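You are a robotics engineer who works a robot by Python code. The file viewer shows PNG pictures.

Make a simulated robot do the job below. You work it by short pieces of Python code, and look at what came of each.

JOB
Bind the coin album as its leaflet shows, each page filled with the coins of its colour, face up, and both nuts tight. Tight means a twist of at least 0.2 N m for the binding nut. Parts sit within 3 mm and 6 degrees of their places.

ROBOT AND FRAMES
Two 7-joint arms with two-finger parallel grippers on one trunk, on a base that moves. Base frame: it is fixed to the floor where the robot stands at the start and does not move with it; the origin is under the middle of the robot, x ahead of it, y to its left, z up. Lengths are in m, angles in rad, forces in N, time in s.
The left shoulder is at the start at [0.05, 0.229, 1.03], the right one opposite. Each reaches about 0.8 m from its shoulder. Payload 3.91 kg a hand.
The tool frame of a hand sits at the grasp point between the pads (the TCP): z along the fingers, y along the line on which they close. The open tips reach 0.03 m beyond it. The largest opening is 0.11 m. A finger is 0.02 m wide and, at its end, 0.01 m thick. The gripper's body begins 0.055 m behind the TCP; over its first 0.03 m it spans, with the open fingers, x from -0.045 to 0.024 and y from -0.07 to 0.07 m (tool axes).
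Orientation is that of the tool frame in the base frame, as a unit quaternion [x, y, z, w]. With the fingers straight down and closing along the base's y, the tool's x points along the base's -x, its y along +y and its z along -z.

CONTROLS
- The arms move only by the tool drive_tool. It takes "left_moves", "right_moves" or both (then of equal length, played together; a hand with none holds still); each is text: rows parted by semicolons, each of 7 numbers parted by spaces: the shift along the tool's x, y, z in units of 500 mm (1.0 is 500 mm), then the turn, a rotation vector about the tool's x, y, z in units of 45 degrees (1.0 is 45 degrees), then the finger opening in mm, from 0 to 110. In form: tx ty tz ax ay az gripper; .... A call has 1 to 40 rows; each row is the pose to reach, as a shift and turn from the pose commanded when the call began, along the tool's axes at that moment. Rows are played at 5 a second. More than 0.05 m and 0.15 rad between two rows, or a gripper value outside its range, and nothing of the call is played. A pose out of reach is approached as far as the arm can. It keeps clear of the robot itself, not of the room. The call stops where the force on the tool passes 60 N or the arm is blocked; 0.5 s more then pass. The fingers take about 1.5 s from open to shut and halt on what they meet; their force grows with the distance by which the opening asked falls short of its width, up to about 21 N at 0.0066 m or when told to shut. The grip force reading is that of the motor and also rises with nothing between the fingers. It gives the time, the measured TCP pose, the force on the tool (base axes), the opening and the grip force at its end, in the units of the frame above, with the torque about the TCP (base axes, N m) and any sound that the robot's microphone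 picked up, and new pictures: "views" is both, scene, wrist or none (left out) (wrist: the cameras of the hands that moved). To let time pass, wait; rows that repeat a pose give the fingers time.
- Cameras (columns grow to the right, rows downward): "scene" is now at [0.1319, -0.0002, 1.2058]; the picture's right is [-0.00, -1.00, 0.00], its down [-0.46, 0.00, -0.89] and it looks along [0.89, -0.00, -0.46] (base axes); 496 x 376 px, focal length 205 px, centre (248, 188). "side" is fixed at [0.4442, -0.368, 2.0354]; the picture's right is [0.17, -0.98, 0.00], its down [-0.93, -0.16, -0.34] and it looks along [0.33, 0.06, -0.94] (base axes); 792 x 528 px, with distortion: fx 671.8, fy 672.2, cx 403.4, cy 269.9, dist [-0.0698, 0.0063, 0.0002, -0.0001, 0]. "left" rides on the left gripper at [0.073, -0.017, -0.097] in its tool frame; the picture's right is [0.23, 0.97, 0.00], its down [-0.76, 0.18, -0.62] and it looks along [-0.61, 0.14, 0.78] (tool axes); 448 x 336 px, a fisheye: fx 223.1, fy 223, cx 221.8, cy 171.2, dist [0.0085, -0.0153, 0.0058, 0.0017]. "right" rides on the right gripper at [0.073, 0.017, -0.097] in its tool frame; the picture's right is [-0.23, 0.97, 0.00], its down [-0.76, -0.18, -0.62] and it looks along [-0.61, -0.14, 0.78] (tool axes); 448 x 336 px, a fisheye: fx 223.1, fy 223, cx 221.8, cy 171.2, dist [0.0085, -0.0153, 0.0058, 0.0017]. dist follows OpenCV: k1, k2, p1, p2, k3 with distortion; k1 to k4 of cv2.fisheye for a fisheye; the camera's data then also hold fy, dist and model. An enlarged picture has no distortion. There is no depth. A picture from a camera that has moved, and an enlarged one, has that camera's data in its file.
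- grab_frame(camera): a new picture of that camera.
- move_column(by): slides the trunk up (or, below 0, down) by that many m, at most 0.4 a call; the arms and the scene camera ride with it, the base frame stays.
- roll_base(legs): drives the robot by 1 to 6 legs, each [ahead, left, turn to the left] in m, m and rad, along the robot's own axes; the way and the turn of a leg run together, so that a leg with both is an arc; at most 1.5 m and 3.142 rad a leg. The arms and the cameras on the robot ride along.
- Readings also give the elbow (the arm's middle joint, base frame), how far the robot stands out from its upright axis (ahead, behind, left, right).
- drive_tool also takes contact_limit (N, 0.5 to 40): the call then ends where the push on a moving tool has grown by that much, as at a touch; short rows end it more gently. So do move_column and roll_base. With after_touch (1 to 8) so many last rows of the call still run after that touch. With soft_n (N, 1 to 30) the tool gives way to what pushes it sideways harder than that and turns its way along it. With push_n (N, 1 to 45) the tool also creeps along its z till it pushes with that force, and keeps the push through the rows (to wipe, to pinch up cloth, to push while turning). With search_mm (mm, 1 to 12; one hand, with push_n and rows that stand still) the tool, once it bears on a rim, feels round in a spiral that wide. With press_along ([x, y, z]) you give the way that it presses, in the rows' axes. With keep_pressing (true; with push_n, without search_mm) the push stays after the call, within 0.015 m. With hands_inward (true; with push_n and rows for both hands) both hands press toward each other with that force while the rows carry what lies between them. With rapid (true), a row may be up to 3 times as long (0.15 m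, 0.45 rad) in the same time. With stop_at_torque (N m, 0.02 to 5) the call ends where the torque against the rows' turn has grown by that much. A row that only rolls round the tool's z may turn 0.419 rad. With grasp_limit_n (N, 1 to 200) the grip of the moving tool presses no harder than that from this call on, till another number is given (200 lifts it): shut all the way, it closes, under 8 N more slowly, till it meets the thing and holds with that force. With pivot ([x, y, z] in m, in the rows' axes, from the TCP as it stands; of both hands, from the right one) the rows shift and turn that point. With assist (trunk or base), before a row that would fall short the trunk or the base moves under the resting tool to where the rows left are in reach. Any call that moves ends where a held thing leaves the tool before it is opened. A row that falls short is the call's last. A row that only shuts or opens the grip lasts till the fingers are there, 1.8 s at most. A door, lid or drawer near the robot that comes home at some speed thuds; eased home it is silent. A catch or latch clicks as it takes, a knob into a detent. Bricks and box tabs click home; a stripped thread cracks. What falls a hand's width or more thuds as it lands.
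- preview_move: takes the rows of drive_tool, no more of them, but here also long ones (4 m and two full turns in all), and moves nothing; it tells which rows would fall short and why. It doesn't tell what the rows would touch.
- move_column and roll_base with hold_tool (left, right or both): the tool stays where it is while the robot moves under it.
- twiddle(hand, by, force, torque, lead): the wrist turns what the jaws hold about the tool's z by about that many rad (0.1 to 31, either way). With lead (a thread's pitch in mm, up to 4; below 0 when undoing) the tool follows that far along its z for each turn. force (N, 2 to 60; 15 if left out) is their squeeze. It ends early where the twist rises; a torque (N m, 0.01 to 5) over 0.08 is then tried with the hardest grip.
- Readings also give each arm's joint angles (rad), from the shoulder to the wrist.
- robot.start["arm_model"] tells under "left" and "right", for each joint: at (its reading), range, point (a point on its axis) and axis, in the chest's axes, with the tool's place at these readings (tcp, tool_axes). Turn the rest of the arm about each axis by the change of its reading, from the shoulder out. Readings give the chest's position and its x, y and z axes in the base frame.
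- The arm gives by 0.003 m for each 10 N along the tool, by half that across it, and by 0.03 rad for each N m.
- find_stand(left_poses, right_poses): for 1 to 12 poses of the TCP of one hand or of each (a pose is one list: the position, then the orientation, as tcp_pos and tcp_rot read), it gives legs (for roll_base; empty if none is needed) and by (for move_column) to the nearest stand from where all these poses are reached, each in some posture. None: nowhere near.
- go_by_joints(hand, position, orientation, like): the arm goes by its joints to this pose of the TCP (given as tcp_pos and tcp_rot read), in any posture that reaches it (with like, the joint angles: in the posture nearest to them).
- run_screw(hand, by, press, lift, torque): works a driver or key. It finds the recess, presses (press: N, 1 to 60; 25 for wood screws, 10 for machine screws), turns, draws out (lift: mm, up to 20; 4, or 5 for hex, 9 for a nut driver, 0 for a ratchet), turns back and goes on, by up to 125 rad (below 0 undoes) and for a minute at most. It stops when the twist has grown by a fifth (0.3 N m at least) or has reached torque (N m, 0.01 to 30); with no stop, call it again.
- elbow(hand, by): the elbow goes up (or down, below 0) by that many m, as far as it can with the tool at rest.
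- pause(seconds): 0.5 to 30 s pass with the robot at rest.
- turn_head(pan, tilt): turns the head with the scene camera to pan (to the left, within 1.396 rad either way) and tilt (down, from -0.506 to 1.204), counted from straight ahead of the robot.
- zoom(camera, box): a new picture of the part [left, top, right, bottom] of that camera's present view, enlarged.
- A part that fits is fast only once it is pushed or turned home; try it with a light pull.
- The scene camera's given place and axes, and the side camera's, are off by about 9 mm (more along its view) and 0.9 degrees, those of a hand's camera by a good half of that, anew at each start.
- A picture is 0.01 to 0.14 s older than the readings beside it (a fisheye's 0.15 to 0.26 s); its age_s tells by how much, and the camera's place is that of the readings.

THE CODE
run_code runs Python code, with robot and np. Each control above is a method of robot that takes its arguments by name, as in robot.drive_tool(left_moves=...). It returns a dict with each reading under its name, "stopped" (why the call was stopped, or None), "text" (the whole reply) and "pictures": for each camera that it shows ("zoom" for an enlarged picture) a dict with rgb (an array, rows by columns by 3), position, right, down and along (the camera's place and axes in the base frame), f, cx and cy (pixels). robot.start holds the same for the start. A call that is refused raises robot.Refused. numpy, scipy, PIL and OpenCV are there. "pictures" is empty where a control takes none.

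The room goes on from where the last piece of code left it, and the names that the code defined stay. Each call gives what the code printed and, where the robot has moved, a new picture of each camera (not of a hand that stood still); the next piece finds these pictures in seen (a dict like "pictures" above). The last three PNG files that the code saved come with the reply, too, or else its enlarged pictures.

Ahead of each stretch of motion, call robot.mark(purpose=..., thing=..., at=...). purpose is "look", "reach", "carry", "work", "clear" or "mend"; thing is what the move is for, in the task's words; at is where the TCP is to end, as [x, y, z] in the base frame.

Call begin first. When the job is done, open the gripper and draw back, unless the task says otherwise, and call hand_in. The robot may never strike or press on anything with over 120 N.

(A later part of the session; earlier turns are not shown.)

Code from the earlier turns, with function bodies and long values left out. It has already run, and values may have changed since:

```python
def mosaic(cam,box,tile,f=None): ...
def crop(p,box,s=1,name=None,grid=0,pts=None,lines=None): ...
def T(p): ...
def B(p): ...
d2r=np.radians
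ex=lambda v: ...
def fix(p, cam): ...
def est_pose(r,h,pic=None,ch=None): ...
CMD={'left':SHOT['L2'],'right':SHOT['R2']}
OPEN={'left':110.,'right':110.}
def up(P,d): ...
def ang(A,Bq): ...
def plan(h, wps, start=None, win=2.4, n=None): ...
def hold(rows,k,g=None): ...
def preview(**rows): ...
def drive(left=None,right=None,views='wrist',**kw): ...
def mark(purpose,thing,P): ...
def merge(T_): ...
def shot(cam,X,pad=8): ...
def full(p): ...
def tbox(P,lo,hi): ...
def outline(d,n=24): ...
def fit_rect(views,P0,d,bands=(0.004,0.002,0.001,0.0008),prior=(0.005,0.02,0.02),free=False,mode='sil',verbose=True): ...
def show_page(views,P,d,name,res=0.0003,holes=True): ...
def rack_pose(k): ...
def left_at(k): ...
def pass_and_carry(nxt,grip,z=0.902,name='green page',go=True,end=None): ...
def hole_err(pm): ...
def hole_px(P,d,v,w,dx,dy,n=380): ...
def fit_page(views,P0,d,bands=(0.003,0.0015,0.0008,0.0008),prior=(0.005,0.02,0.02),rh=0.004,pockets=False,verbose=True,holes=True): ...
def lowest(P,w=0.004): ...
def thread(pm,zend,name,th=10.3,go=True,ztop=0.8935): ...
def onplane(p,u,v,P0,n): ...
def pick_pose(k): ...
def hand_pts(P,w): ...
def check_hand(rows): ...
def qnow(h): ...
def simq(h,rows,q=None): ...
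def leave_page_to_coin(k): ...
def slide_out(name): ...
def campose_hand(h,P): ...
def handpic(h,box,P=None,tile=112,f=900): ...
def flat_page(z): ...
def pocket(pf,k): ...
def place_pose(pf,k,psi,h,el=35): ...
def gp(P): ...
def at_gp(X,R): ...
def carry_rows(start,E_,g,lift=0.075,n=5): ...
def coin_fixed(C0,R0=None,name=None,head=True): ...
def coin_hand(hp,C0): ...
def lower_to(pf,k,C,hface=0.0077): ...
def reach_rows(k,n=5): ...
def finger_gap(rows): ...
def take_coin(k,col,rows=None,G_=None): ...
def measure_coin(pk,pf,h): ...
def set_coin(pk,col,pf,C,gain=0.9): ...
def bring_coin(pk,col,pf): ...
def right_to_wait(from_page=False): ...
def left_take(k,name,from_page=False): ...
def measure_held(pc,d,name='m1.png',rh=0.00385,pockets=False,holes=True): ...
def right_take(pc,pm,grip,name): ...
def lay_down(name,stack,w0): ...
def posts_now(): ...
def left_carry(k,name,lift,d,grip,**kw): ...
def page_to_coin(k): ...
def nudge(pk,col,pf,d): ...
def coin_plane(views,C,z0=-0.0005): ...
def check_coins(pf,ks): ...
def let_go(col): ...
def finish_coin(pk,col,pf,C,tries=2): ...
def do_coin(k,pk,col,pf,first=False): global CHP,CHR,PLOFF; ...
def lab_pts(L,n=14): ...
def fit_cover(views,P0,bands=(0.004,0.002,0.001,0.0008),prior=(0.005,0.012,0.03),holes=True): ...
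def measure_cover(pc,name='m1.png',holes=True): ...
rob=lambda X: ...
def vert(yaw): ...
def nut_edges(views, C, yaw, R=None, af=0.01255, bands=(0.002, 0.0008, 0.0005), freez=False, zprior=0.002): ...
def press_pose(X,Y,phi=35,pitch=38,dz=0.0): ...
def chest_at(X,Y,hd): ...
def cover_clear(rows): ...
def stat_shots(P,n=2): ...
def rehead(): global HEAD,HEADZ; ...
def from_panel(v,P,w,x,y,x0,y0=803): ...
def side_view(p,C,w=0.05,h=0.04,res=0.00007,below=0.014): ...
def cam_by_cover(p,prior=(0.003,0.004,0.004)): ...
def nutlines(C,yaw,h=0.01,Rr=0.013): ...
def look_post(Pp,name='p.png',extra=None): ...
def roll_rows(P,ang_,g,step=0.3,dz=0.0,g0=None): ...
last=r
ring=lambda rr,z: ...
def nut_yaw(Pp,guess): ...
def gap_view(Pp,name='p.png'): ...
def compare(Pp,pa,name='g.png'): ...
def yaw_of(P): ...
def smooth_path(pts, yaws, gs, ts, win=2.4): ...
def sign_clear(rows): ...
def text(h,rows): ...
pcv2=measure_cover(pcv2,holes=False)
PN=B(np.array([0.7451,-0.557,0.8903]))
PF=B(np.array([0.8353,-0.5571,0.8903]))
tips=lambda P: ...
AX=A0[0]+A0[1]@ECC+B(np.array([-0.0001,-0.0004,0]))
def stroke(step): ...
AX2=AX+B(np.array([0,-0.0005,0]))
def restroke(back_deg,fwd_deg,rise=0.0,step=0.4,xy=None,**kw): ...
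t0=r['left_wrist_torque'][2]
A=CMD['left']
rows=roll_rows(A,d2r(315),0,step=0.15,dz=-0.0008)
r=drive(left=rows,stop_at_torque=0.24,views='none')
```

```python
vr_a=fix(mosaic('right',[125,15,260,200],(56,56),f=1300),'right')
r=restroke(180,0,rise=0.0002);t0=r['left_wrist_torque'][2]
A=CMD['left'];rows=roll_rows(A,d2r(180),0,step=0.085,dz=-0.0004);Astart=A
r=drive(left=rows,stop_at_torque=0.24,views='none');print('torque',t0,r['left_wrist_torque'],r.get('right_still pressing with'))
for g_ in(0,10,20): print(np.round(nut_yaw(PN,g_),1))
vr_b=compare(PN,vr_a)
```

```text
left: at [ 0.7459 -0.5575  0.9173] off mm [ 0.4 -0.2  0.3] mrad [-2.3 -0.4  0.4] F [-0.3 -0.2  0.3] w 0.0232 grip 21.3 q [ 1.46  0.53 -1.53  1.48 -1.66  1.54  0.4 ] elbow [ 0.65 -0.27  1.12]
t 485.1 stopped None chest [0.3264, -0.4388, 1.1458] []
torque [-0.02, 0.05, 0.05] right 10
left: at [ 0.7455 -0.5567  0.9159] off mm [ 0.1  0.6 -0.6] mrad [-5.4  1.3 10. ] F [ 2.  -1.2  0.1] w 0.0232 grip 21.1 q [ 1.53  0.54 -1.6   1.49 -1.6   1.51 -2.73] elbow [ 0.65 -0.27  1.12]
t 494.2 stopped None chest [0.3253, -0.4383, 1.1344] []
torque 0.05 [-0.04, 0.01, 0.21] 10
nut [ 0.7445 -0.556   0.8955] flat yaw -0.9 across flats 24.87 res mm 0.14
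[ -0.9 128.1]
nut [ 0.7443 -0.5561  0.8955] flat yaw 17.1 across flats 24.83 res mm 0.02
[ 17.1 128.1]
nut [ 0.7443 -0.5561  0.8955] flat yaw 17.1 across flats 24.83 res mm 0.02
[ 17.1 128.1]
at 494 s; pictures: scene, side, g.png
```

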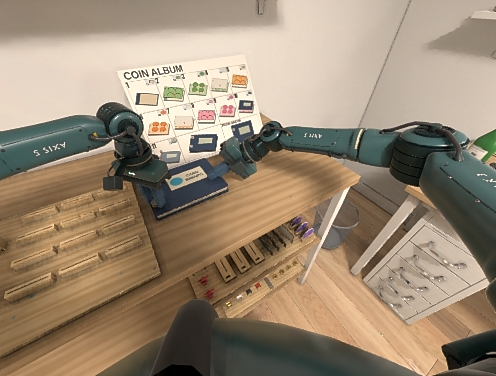

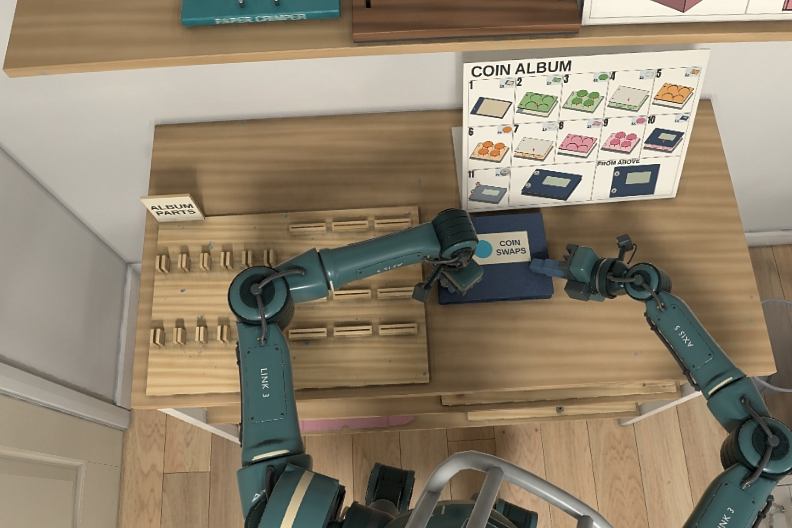

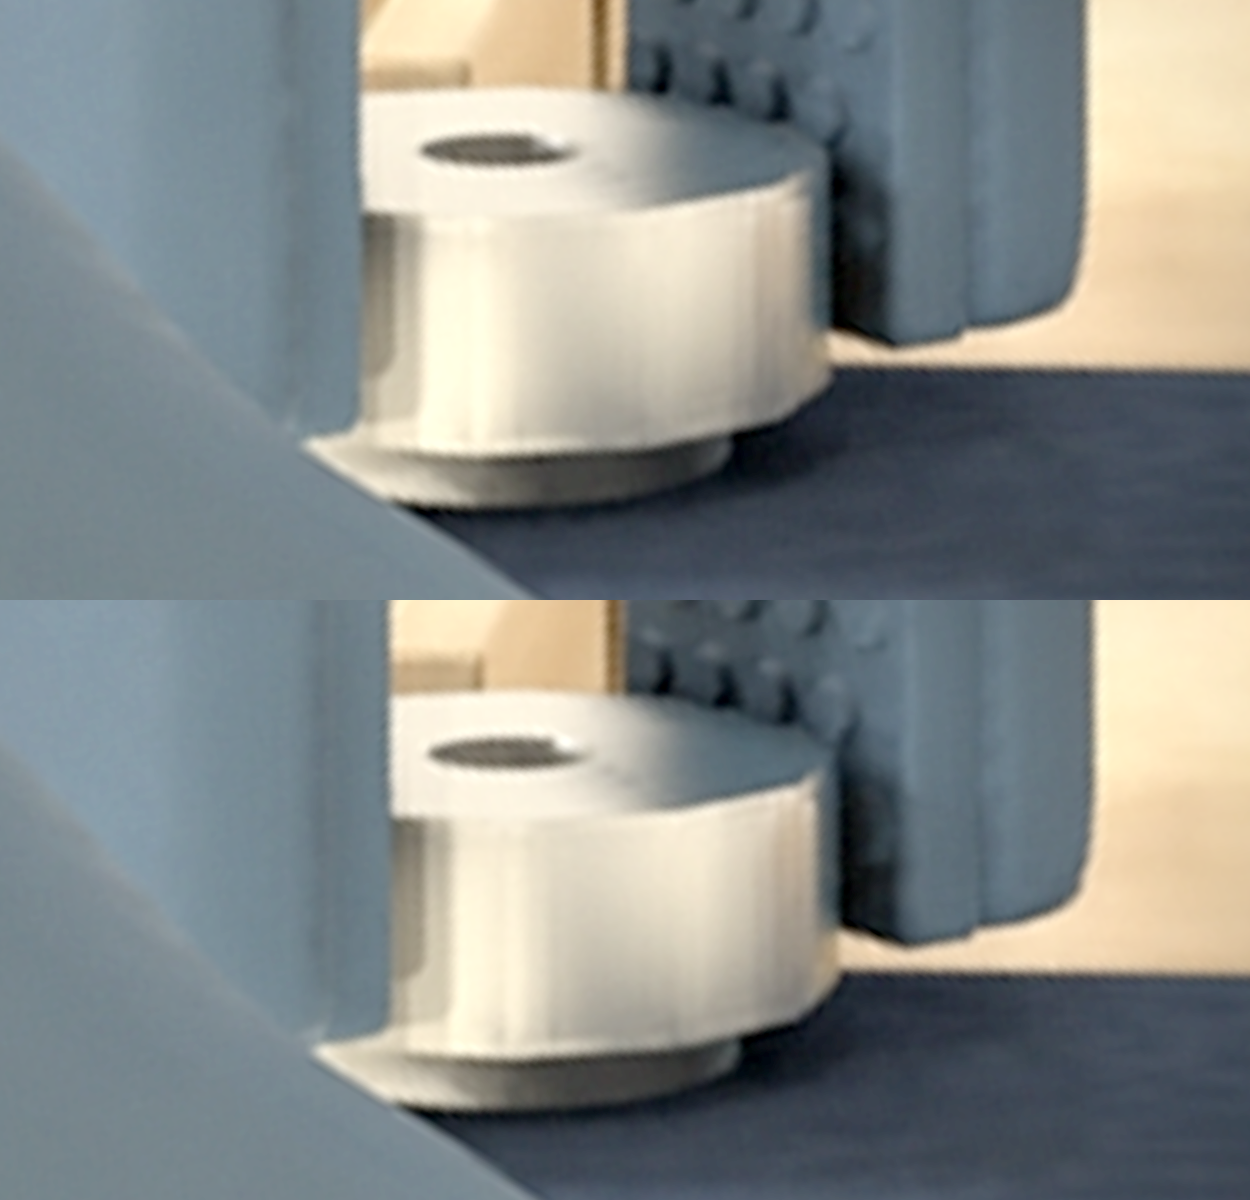

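```python
r=restroke(135,0,rise=0.0004);t0=r['left_wrist_torque'][2];vr_a=vr_b
A=CMD['left'];rows=roll_rows(A,d2r(135),0,step=0.065,dz=-0.0002);Astart=A
r=drive(left=rows,stop_at_torque=0.23,views='none');print('torque',t0,r['left_wrist_torque'],r.get('right_still pressing with'))
for g_ in(5,20): print(np.round(nut_yaw(PN,g_),1))
print('turned',yaw_of(Astart)-yaw_of(est_pose(r,'left')))
vr_b=compare(PN,vr_a)
```

```text
left: at [ 0.7449 -0.5564  0.9162] off mm [-0.6  0.9 -0.7] mrad [-2.5 -1.6  3.9] F [-0.3 -0.  -0.4] w 0.0235 grip 21.1 q [ 1.5   0.54 -1.57  1.49 -1.63  1.53 -0.38] elbow [ 0.65 -0.27  1.12]
t 496.9 stopped None chest [0.3243, -0.4384, 1.1384] []
torque [0.04, 0.01, 0.04] right 10
left: at [ 0.7448 -0.557   0.9162] off mm [-0.7  0.3 -0.5] mrad [  -4.1   -2.1 1961.7] F [ 1.4 -1.1  0.7] w 0.0235 grip 21.0 q [ 1.5   0.53 -1.57  1.49 -1.63  1.53 -0.78] elbow [ 0.65 -0.28  1.12]
t 499.8 stopped stopped in row 9 (left hand): the torque grew by the amount asked; the commanded pose is now the measured one chest [0.3245, -0.4385, 1.1384] []
t: 499.8
left_tcp_pos: [0.8542, -0.3696, 0.9169]
left_tcp_rot: [-0.597, 0.802, -0.001, 0.002]
left_wrist_force: [1.6, -0.8, 0.7]
left_wrist_torque: [0.0, -0.05, 0.05]
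left_gripper_width: 0.0235
left_grip_force: 21.0
left_joint angles: [1.497, 0.534, -1.567, 1.492, -1.634, 1.531, -0.777]
left_elbow: [0.696, -0.1172, 1.1153]
right_tcp_pos: [0.9041, -0.5427, 0.9068]
right_tcp_rot: [0.88, -0.129, 0.069, -0.451]
right_wrist_force: [-0.1, 0.5, 9.9]
right_still pressing with: 10
right_wrist_torque: [0.18, -0.06, 0.1]
right_gripper_width: 0.0001
right_grip_force: 15.4
right_joint angles: [1.419, 0.49, -1.716, 1.194, -0.721, 0.714, 0.365]
right_elbow: [0.6082, -0.8365, 1.0919]
left joints allow a turn about the tool's z of: [2.094, -3.84]
trunk travel left (down, up): [-0.359, 0.144]
robot x, y, heading: [0.326, -0.4389, -0.124]
stands out: [0.669, 0.295, 0.431, 0.425]
chest position: [0.3245, -0.4385, 1.1384]
chest axes: [[0.992, -0.1264, 0.0007], [0.1264, 0.992, 0.0], [-0.0007, 0.0, 1.0]]
head pan, tilt: [-0.201, 0.77]
stopped in row 9 (left hand): the torque grew by the amount asked; the commanded pose is now the measured one
torque 0.04 [0.0, -0.05, 0.05] 10
nut [ 0.7446 -0.5585  0.8955] flat yaw -1.8 across flats 24.87 res mm 0.04
[  -1.8 -120.1]
nut [ 0.7446 -0.5585  0.8955] flat yaw 28.2 across flats 24.87 res mm 0.04
[  28.2 -120.1]
turned 22.601153447453854
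at 500 s; pictures: scene, left, side, g.png
```

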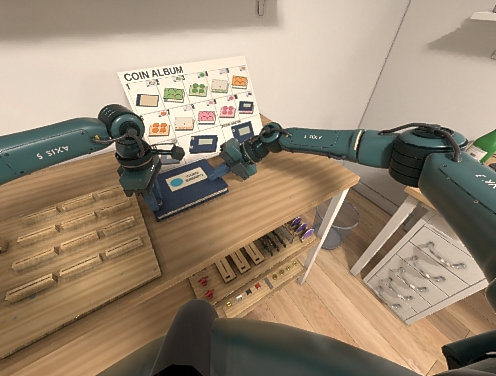

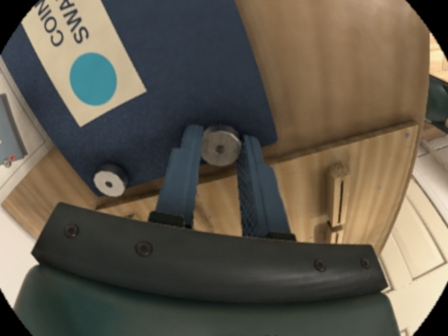

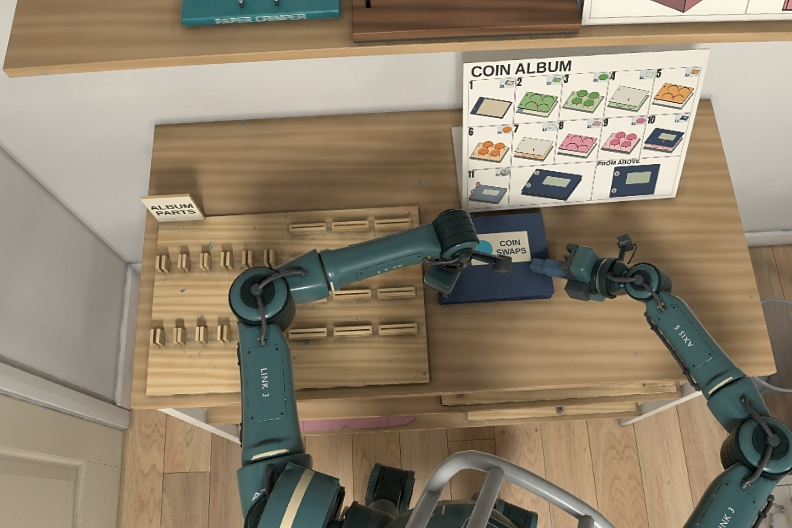

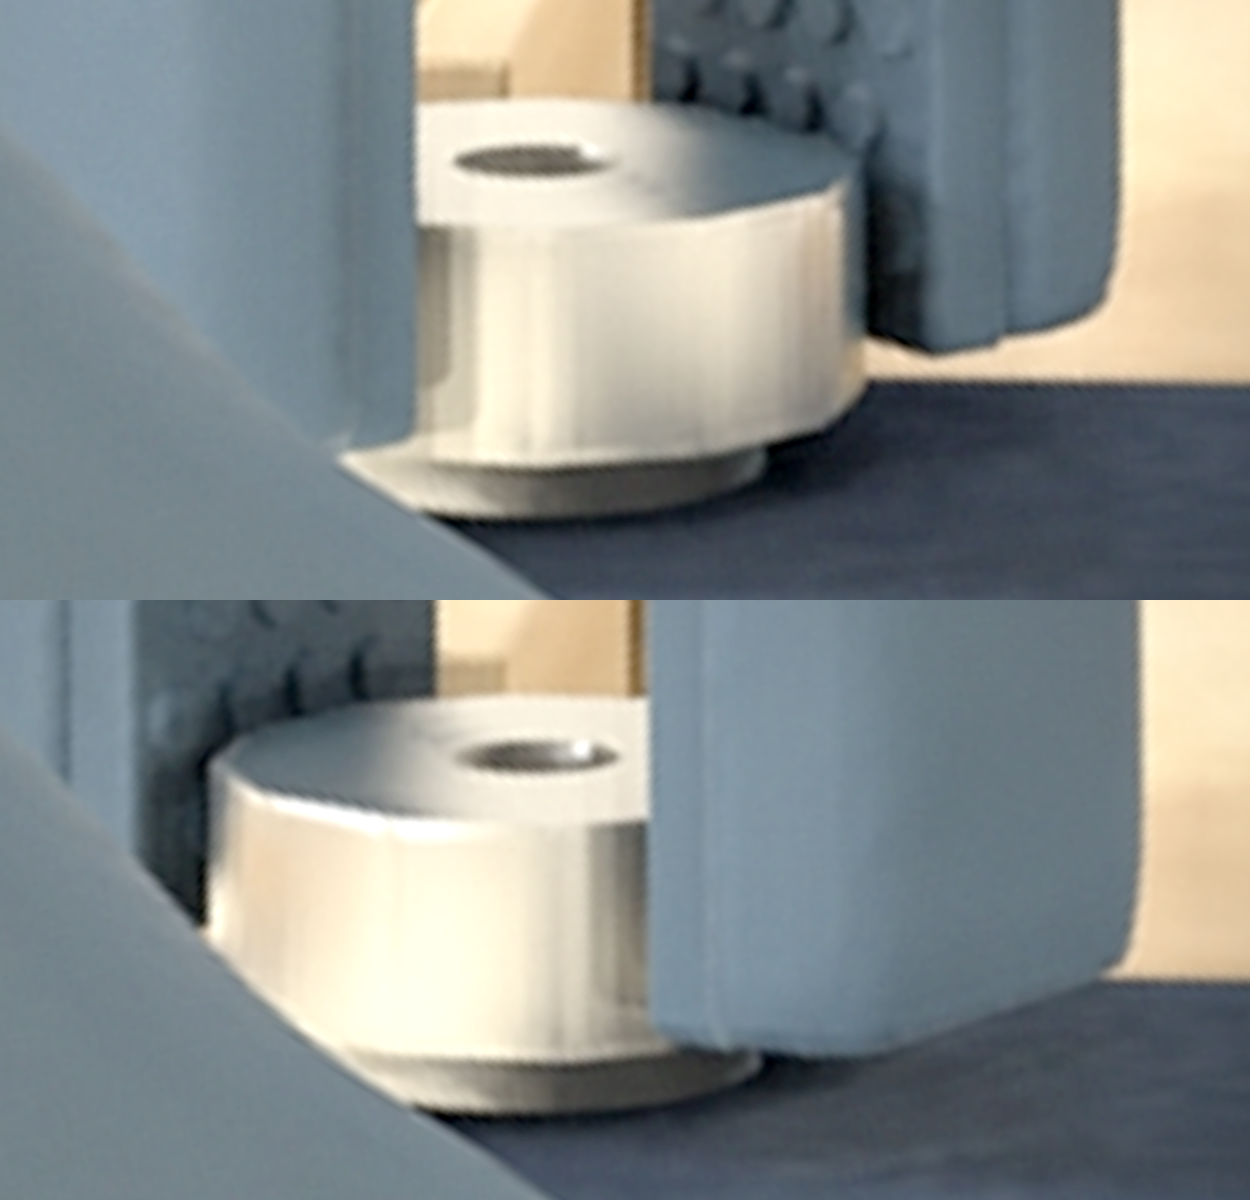

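```python
A=CMD['left'];rows=hold(roll_rows(A,d2r(12),0,step=0.04),1)
mark('work','binding nut 2',A);r=drive(left=rows,views='none');print('torque',r['left_wrist_torque'],r.get('right_still pressing with'))
for g_ in(-5,-14): print(np.round(nut_yaw(PN,g_),1))
```

```text
left: at [ 0.7458 -0.5563  0.9163] off mm [1.  0.7 0.1] mrad [1.9 3.7 6.1] F [ 1.1 -1.1  1.2] w 0.0247 grip 20.7 q [ 1.5   0.53 -1.57  1.48 -1.63  1.53 -0.99] elbow [ 0.65 -0.28  1.12]
t 501.5 stopped None chest [0.3243, -0.4385, 1.1384] []
torque [-0.04, -0.09, 0.2] 10
nut [ 0.745  -0.5578  0.8955] flat yaw -6.1 across flats 24.86 res mm 0.03
[  -6.1 -131.8]
nut [ 0.745  -0.5578  0.8955] flat yaw -6.1 across flats 24.86 res mm 0.03
[  -6.1 -131.8]
at 502 s; pictures: scene, left, side, 1623_zoom.png, 1624_zoom.png, 1625_zoom.png
```

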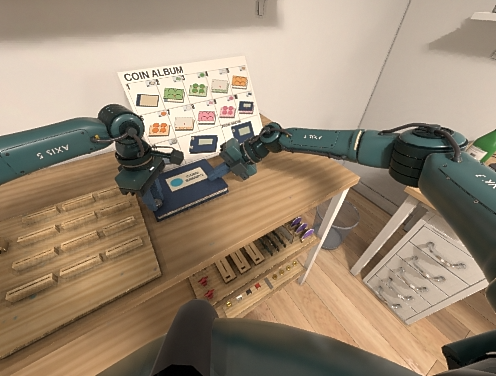

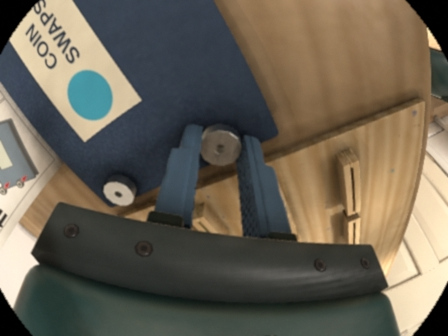

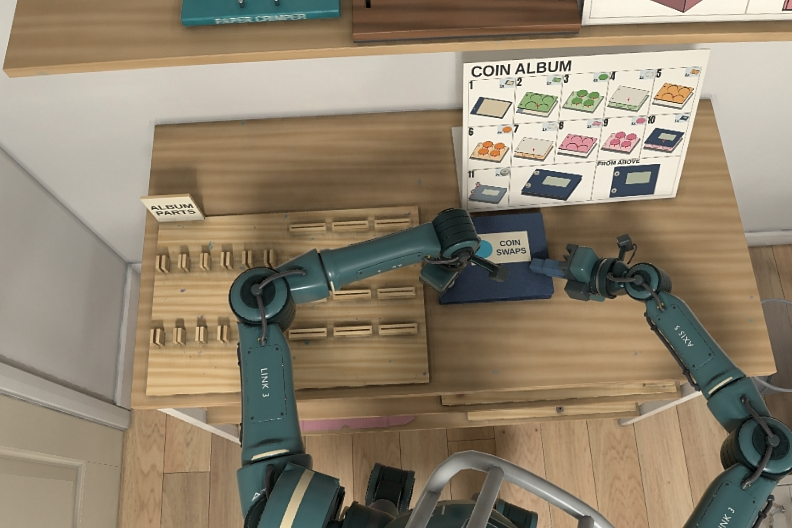

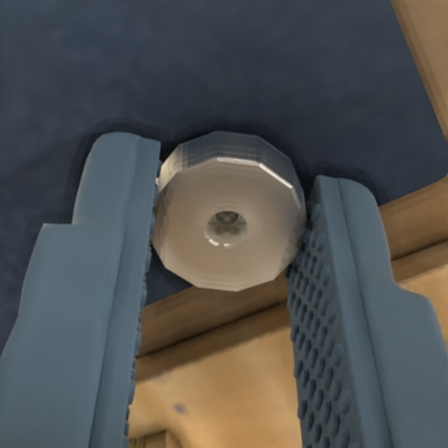

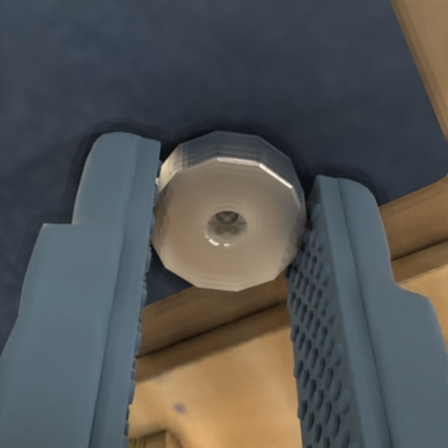

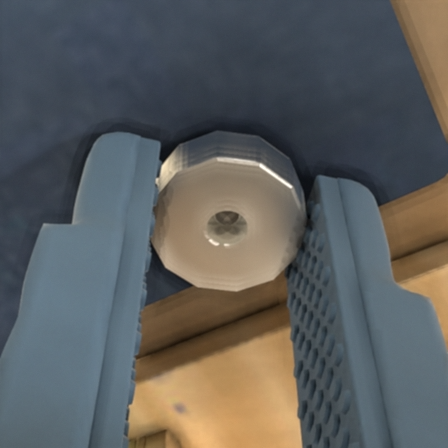

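```python
def hop(Pp,yaw1,z=0.9160,off=(0.0003,0.0)):
    A=CMD['left'];y0=yaw_of(A);y0=y0-360 if y0>100 else y0
    E=np.r_[(Pp+B(np.r_[off,0]))[:2],z];d=(E-A[0])*[1,1,0]
    pts=[A[0],A[0]+[0,0,0.019],A[0]+0.15*d+[0,0,0.024],E-0.15*d+[0,0,0.024],E+[0,0,0.019],E]
    Tt=max(2.0,abs(yaw1-y0)/40.);ts=np.array([0,0.2,0.31,0.67,0.78,1.0])*Tt
    rows=[(A,29.),(A,35.)]+smooth_path(pts,y0+(yaw1-y0)*ts/Tt,[35,36,37,37,36,34],ts,win=1.6);return hold(rows,1,0)
def nut_clear(rows):
    m=[]
    for P,g in rows[2:-1]:
        loc=np.array([(x,s*(g/2000+y),0.03) for x in np.linspace(-0.01,0.01,5) for s in(-1,1) for y in(0,0.005,0.0105)]);X=P[0]+loc@P[1].T
        m.append(min(np.hypot(np.maximum(np.linalg.norm((X-Pp)[:,:2],axis=1)-0.013,0),np.maximum(X[:,2]-0.8945,0)).min() for Pp in(PF,PN)))
    return np.round(m,4)
rows=hop(PF,-30.5);print(len(rows),nut_clear(rows),max(ang(a[0][1],b[0][1]) for a,b in zip(rows,rows[1:])),check_hand(rows));pv=preview(left=rows);print(pv)
if pv.startswith('every') and nut_clear(rows).min()>0.0035:
    mark('reach','binding nut 1',rows[-1][0]);r=drive(left=rows,views='none');t0=r['left_wrist_torque'][2];print(t0,np.round(nut_yaw(PF,-144),1))
    vr_a=fix(mosaic('right',[125,15,260,200],(56,56),f=1300),'right')
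    A=CMD['left'];Astart=A;rows=roll_rows(A,d2r(160),0,step=0.075,dz=-0.0003)
    mark('work','binding nut 1',A);r=drive(left=rows,stop_at_torque=0.23,views='none');print('torque',t0,r['left_wrist_torque'],r.get('right_still pressing with'))
    for g_ in(-144,-159): print(np.round(nut_yaw(PF,g_),1))
    print('turned',yaw_of(Astart)-yaw_of(est_pose(r,'left')));vr_b=compare(PF,vr_a)
```

```text
18 [0.0044 0.0045 0.0084 0.0122 0.015  0.0157 0.0156 0.0156 0.0155 0.0142 0.0112 0.0071 0.0042 0.004  0.0038] 0.1331117311996657 ('body', {'coins': 0.038, 'leaflet': 0.055}, 'fingers', {'coins': 0.023, 'table': 0.026})
every row is in reach
left: at [ 0.8354 -0.557   0.9161] off mm [-0.2  0.1  0.1] mrad [ 1.   0.3 -0.8] F [-2.7 -1.6  0.1] w 0.0236 grip 20.6 q [ 1.49  0.38 -1.53  1.   -1.64  1.54  0.44] elbow [ 0.65 -0.32  1.11]
t 506.3 stopped None chest [0.3242, -0.4386, 1.1383] []
nut [ 0.8359 -0.5577  0.8955] flat yaw -144.6 across flats 24.43 res mm 0.16
-0.03 [-144.6  -30.5]
left: at [ 0.8354 -0.5569  0.9162] off mm [-0.2  0.2  0.5] mrad [  -2.6    4.9 2752.7] F [-0.1  0.   1.4] w 0.0236 grip 21.0 q [ 1.49  0.38 -1.53  1.   -1.64  1.54  0.41] elbow [ 0.65 -0.32  1.11]
t 507.3 stopped stopped in row 3 (left hand): the torque grew by the amount asked; the commanded pose is now the measured one chest [0.3243, -0.4384, 1.1384] []
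t: 507.3
left_tcp_pos: [0.9421, -0.3486, 0.9164]
left_tcp_rot: [0.986, -0.168, 0.001, 0.002]
left_wrist_force: [-0.1, 0.0, 1.4]
left_wrist_torque: [-0.03, -0.01, -0.05]
left_gripper_width: 0.0236
left_grip_force: 21.0
left_joint angles: [1.491, 0.382, -1.529, 1.002, -1.639, 1.538, 0.407]
left_elbow: [0.7042, -0.1578, 1.1138]
right_tcp_pos: [0.904, -0.5426, 0.9068]
right_tcp_rot: [0.88, -0.129, 0.069, -0.451]
right_wrist_force: [-0.3, -0.5, 10.2]
right_still pressing with: 10
right_wrist_torque: [0.17, -0.01, 0.02]
right_gripper_width: 0.0001
right_grip_force: 14.9
right_joint angles: [1.419, 0.49, -1.716, 1.196, -0.721, 0.712, 0.367]
right_elbow: [0.6082, -0.8365, 1.0919]
left joints allow a turn about the tool's z of: [3.316, -2.618]
trunk travel left (down, up): [-0.359, 0.144]
robot x, y, heading: [0.326, -0.4389, -0.124]
stands out: [0.701, 0.295, 0.389, 0.425]
chest position: [0.3243, -0.4384, 1.1384]
chest axes: [[0.992, -0.1263, 0.001], [0.1263, 0.992, 0.0001], [-0.001, 0.0001, 1.0]]
head pan, tilt: [-0.201, 0.77]
stopped in row 3 (left hand): the torque grew by the amount asked; the commanded pose is now the measured one
torque -0.03 [-0.03, -0.01, -0.05] 10
nut [ 0.836  -0.5577  0.8955] flat yaw -143.5 across flats 24.33 res mm 0.17
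[-143.5  -32.8]
nut [ 0.836  -0.5575  0.8955] flat yaw -164.4 across flats 24.59 res mm 0.19
[-164.4  -32.8]
turned 2.280688531353384
at 507 s; pictures: scene, left, side, g.png
```

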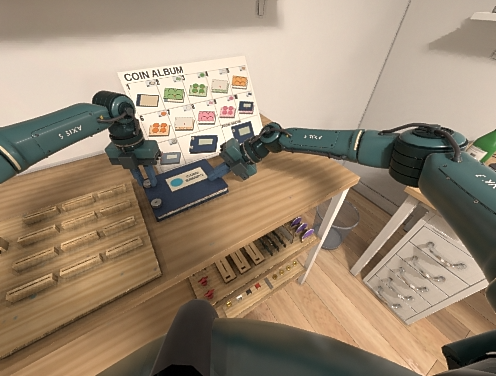

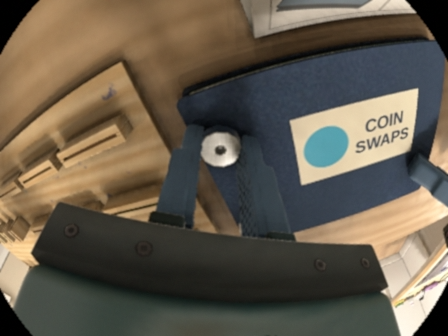

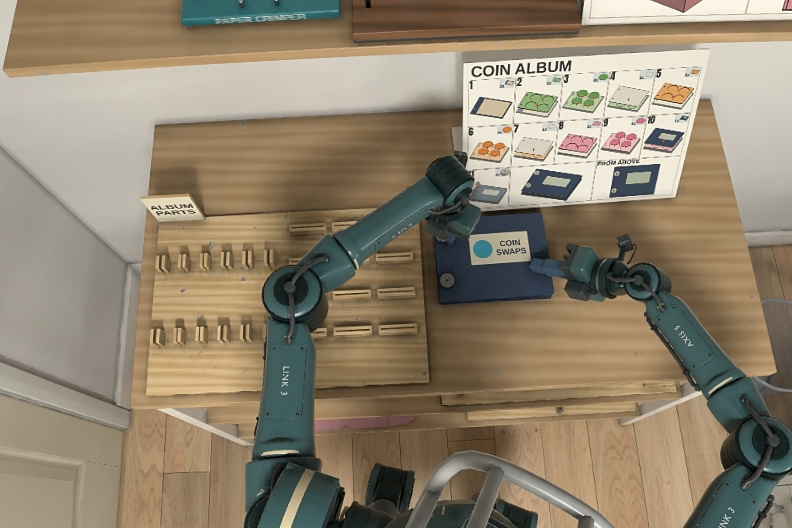

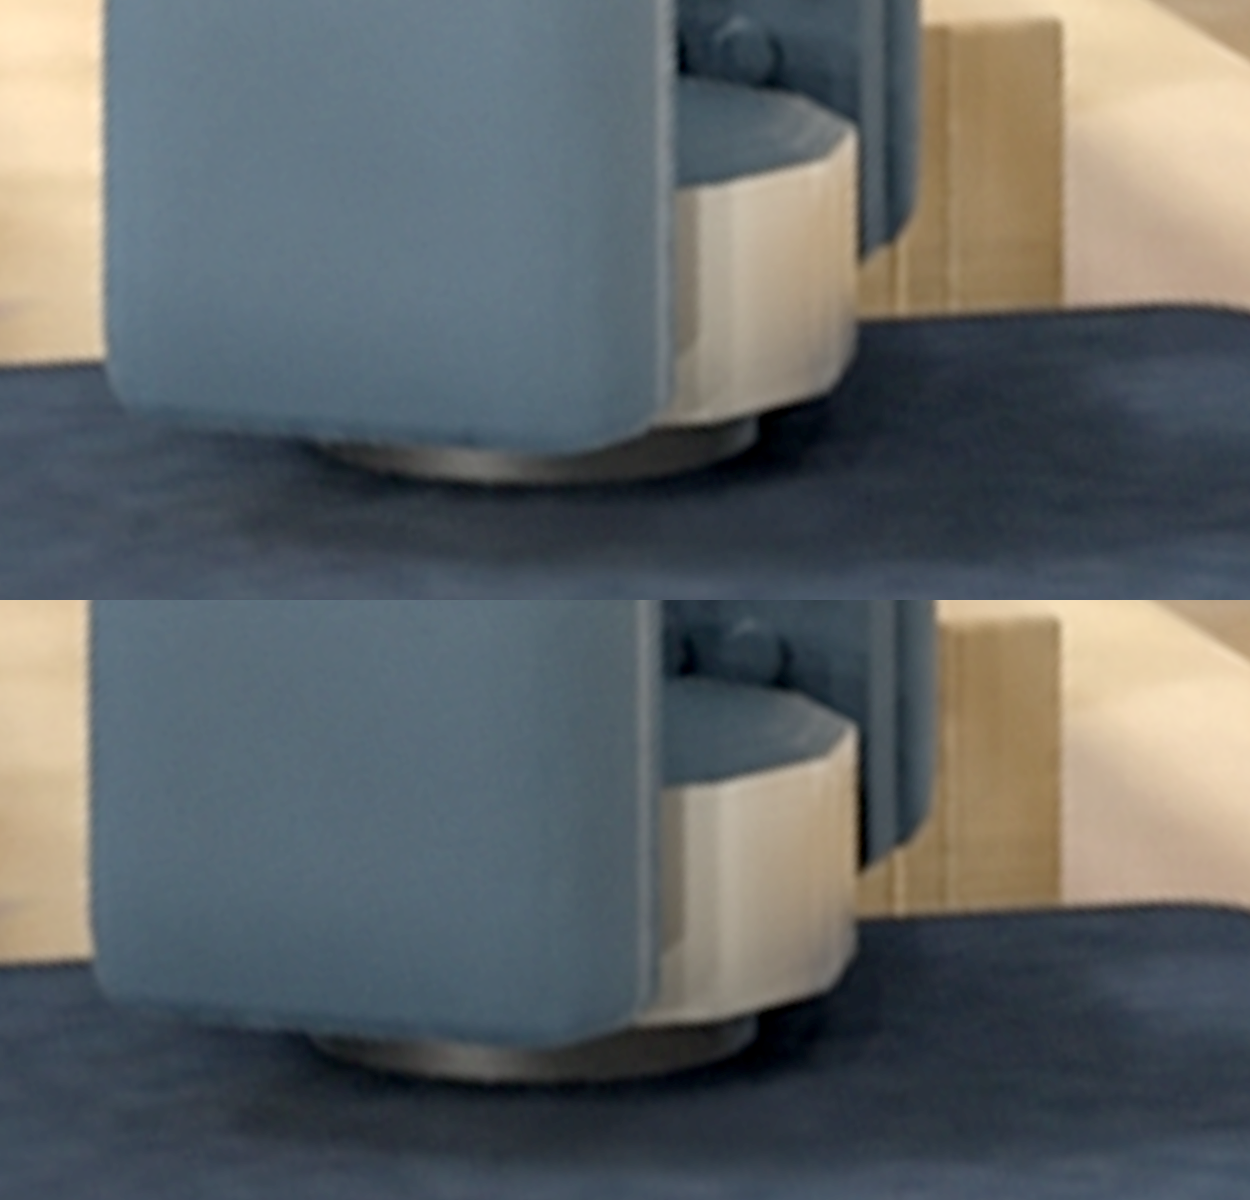

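```python
vs_a=shot('side',np.array([PF,PN]),10)
mark('work','binding nut 1',CMD['left'])
A=CMD['left'];rows=hold([((A[0],A[1]@ex([0,0,d2r(2.5)])),0),((A[0],A[1]@ex([0,0,d2r(5)])),0)],1)
r=drive(left=rows,views='none');print('torque',r['left_wrist_torque'],r['right_wrist_torque'],r['right_wrist_force'])
vr_b2=compare(PF,vr_b)
z=robot.zoom(camera='left',box=[184,112,260,188])['pictures']['zoom'];crop(z,full(z),1.5,'q.png')
```

```text
left: at [ 0.8357 -0.5571  0.9164] off mm [ 0.4 -0.2  0.2] mrad [-4.5  0.4 11.7] F [-2.1 -1.8  0.3] w 0.0239 grip 21.3 q [ 1.49  0.38 -1.53  1.   -1.64  1.54  0.33] elbow [ 0.65 -0.32  1.12]
t 507.9 stopped None chest [0.3242, -0.4386, 1.1384] []
torque [-0.06, 0.05, 0.28] [0.16, 0.0, 0.0] [0.0, 1.1, 9.2]
at 508 s; pictures: scene, left, side, g.png, q.png
```

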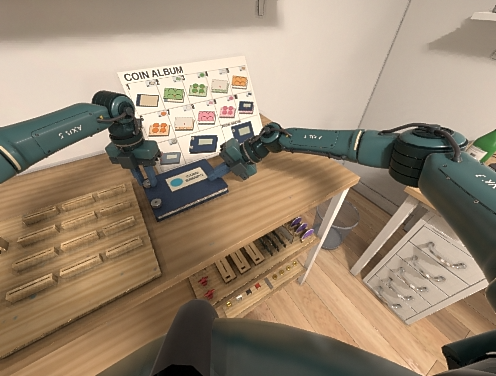

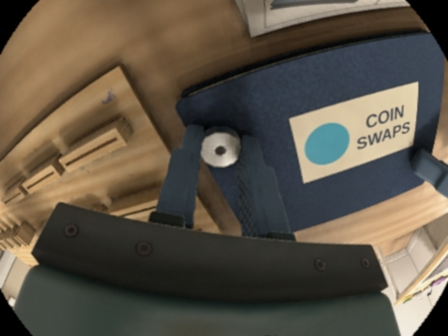

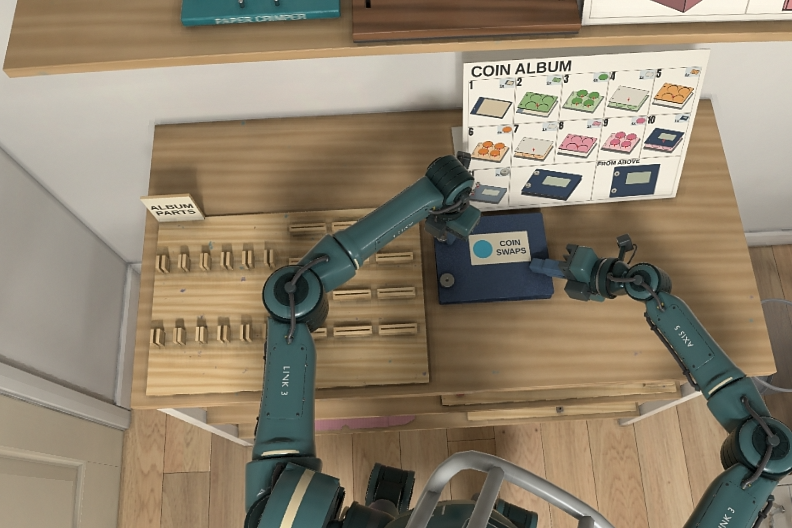

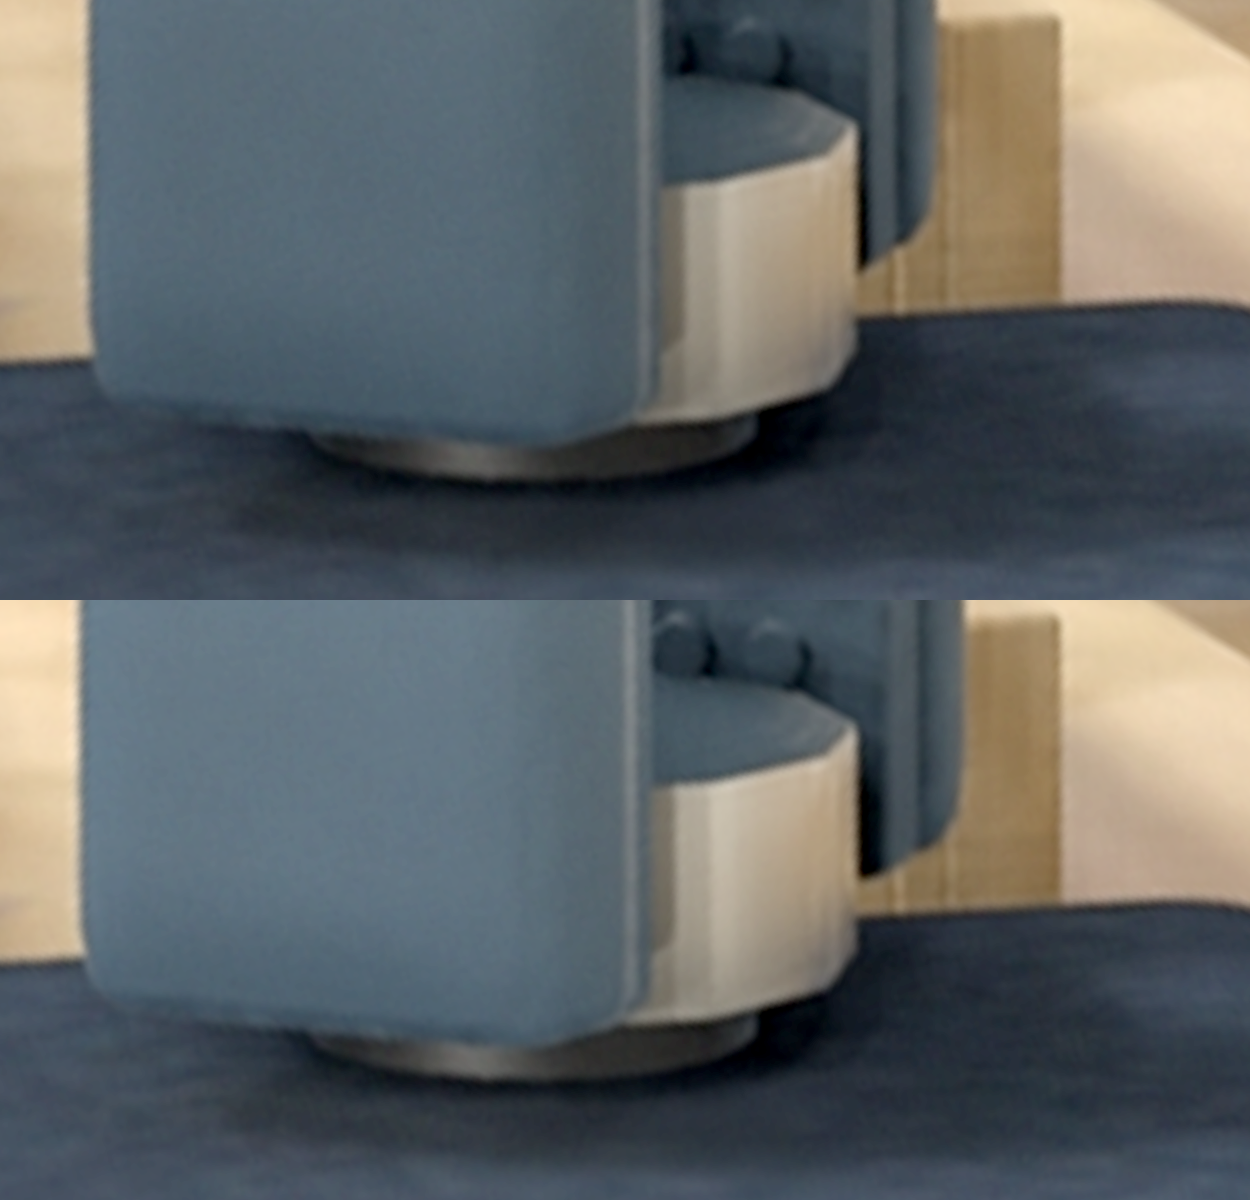

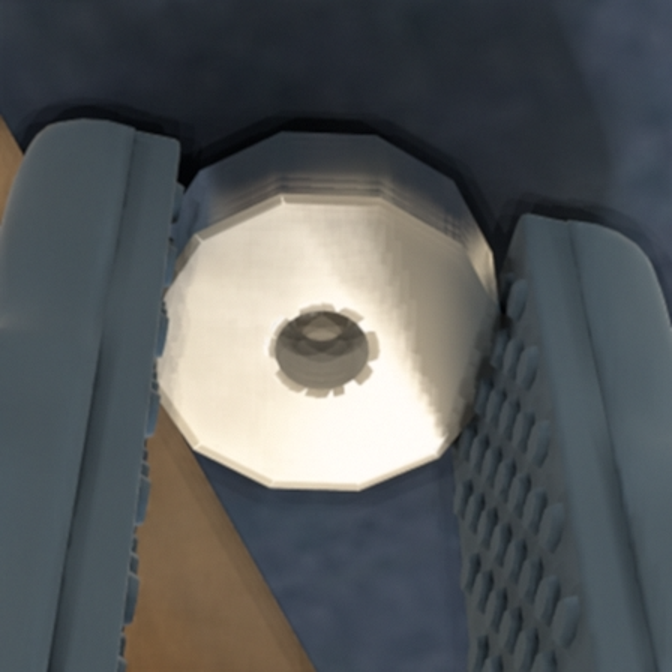

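```python
rows=hop(PN,-28.6,off=(0.0003,-0.0002));print(len(rows),nut_clear(rows));pv=preview(left=rows);print(pv)
if pv.startswith('every') and nut_clear(rows).min()>0.003:
    mark('reach','binding nut 2',rows[-1][0]);r=drive(left=rows,views='none');t0=r['left_wrist_torque'][2];print(t0)
    vr_a=fix(mosaic('right',[125,15,260,200],(56,56),f=1300),'right')
    A=CMD['left'];rows=hold([((A[0],A[1]@ex([0,0,d2r(3.2)])),0),((A[0],A[1]@ex([0,0,d2r(6.5)])),0)],1)
    mark('work','binding nut 2',A);r=drive(left=rows,views='none');print('torque',r['left_wrist_torque'])
    vr_b=compare(PN,vr_a)
```

```text
15 [0.0044 0.0052 0.0108 0.0146 0.0158 0.0206 0.0155 0.0139 0.0097 0.0047 0.0041 0.004 ]
every row is in reach
left: at [ 0.7452 -0.557   0.9161] off mm [-0.2  0.2  0.1] mrad [2.2 0.1 4.2] F [-0.   3.4  0.7] w 0.0236 grip 20.5 q [ 1.47  0.53 -1.53  1.48 -1.65  1.56  0.82] elbow [ 0.65 -0.27  1.11]
t 512.6 stopped None chest [0.3243, -0.4382, 1.1384] []
0.02
left: at [ 0.7457 -0.5578  0.9164] off mm [ 0.3 -0.6  0.4] mrad [ 4.7 -1.6 15.5] F [0.5 3.  1.5] w 0.0242 grip 21.3 q [ 1.48  0.52 -1.53  1.48 -1.66  1.56  0.72] elbow [ 0.65 -0.28  1.11]
t 513.4 stopped None chest [0.3242, -0.4382, 1.1384] []
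torque [0.06, -0.01, 0.28]
at 513 s; pictures: scene, left, side, g.png
```

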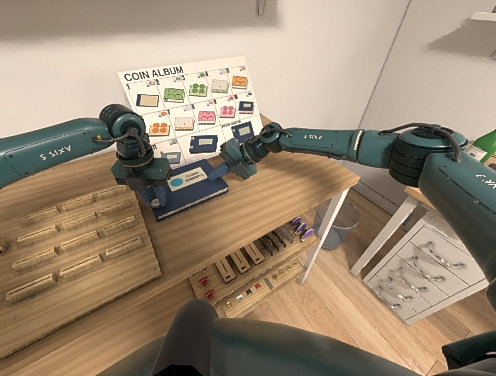

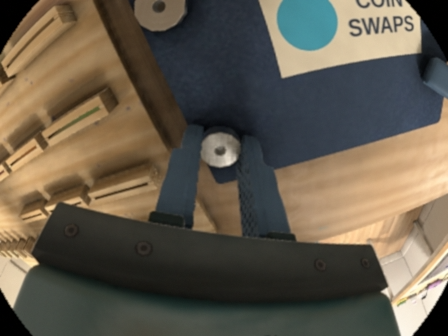

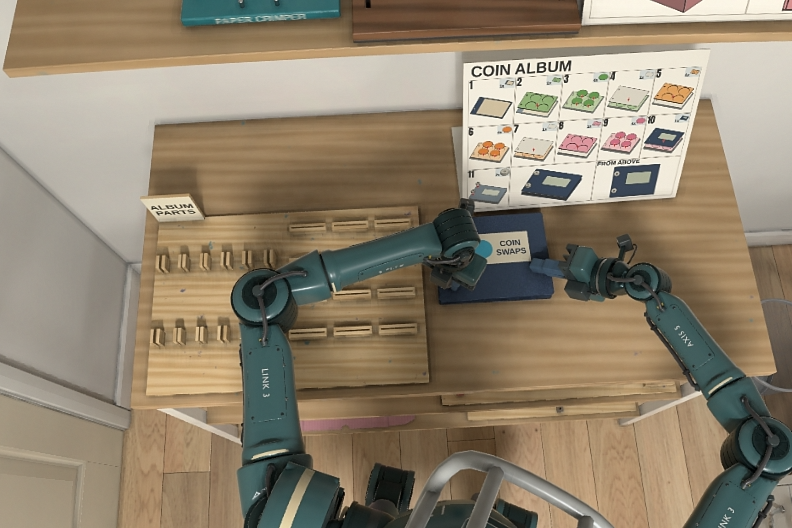

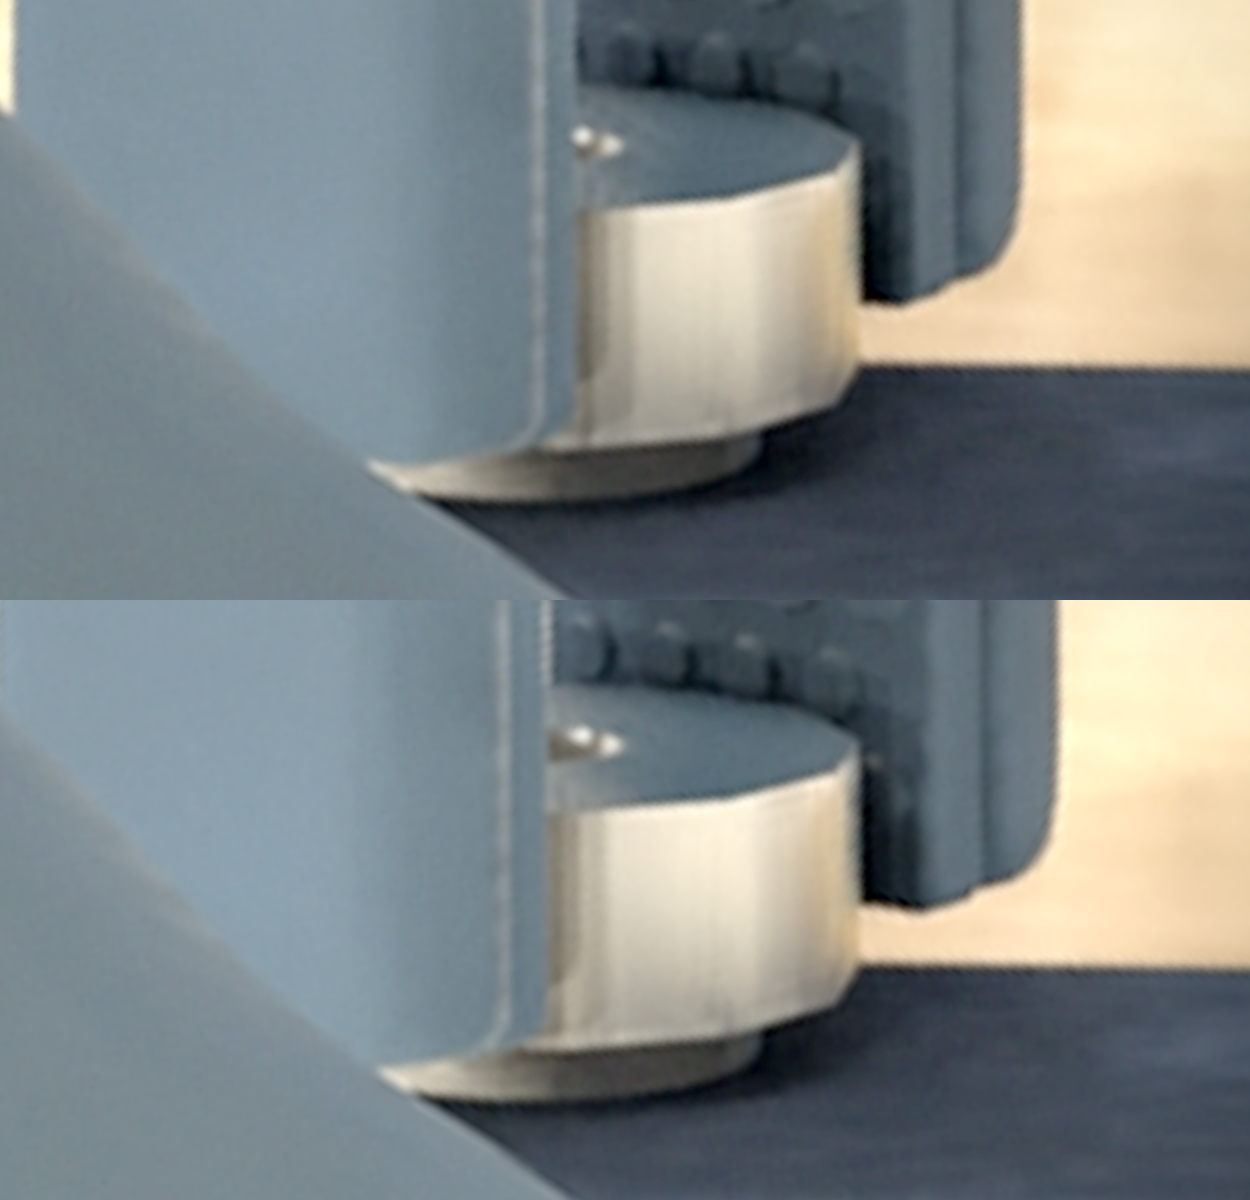

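```python
A=CMD['left'];EL=(B(np.array([0.665,-0.37,1.03])),vert(-20))
rl=[(A,29.),(A,36.)];OPEN['left']=36.
rl+=plan('left',[(up(A,0.04),42,0.1),(EL,60,0.17)])
CMD['right']=est_pose(last,'right');Ar=CMD['right'];ER=(Ar[0]+B(np.array([-0.07,-0.12,0.12])),Ar[1])
rr=[(Ar,0)]*3+plan('right',[(up(Ar,0.035),0,0.08),(ER,60,0.15)])
n=max(len(rl),len(rr));pv=preview(left=hold(rl,n-len(rl)),right=hold(rr,n-len(rr)));print(pv,nut_clear(rl)[:5],cover_clear(rr))
if pv.startswith('every'):
    mark('clear','coin album',EL);r=drive(left=rl,right=rr)
    pfin=measure_cover(pcv2,holes=False)
    vs,vh=shot('side',np.array([PF,PN]),12),shot('scene',np.array([PF,PN]),12)
    Ca,_=nut_edges([vs,vh],np.r_[PF[:2],0.8942],d2r(13.4-144),af=0.0126,freez=True);Cb,_=nut_edges([vs,vh],np.r_[PN[:2],0.8942],d2r(13.4-6),af=0.0126,freez=True)
    print('nuts in the cover frame mm',np.round((Ca-pfin[0])@pfin[1]*1e3,2),np.round((Cb-pfin[0])@pfin[1]*1e3,2),'cover z',pfin[0][2]);hole_err(pfin)
    z=mosaic('scene',[140,150,245,228],(83,63));crop(z,full(z),2,'q.png')
```

```text
every row is in reach [0.0054 0.0102 0.0246 0.0392 0.0553] [0.    0.    0.    0.001 0.009 0.021 0.034 0.045 0.058 0.077 0.099 0.109 0.114 0.117]
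left: at [ 0.6653 -0.3724  1.0298] off mm [ 0.3 -2.4 -0.2] mrad [-3.2  2.9  2.8] F [-0.1  0.2 -0.2] w 0.06 grip 0.1 q [ 1.63  1.17 -1.36  2.1  -1.41  1.79  0.96] elbow [ 0.57 -0.09  1.15]
right: at [ 0.6857 -0.8574  1.0245] off mm [ 2.5 -0.7 -2.6] mrad [-4.6 12.1 -2.7] F [0.8 0.3 0.3] w 0.0605 grip 0.0 q [ 1.62  0.85 -1.66  1.38 -0.7   1.    0.42] elbow [ 0.31 -1.01  1.15]
t 517.6 stopped None chest [0.327, -0.4391, 1.1389] []
relocate 47 shift mm [ 0.79 -0.39 -0.94] mrad [ 0.36  0.28 -0.23] px 0.05
fit px 0.13 inl 1.00 shift(page axes) mm [ 0.54 -0.28 -0.45] mrad [ 6.7 -3.   2.8]
nut [ 0.8357 -0.5572  0.8941] flat yaw -144.2 across flats 25.32 res mm 0.06
nut [ 0.7457 -0.5569  0.8939] flat yaw -5.1 across flats 25.27 res mm 0.06
nuts in the cover frame mm [ 0.67 45.31 13.83] [ -0.67 -44.74  13.6 ] cover z 0.8803182938366578
far hole - post top (table axes, mm) [  0.12   0.48 -10.01]
near hole - post top (table axes, mm) [ 0.32 -0.66 -9.95]
tilt deg 0.24 roll deg -0.04
at 518 s; pictures: scene, right, left, side, m1.png, q.png
```

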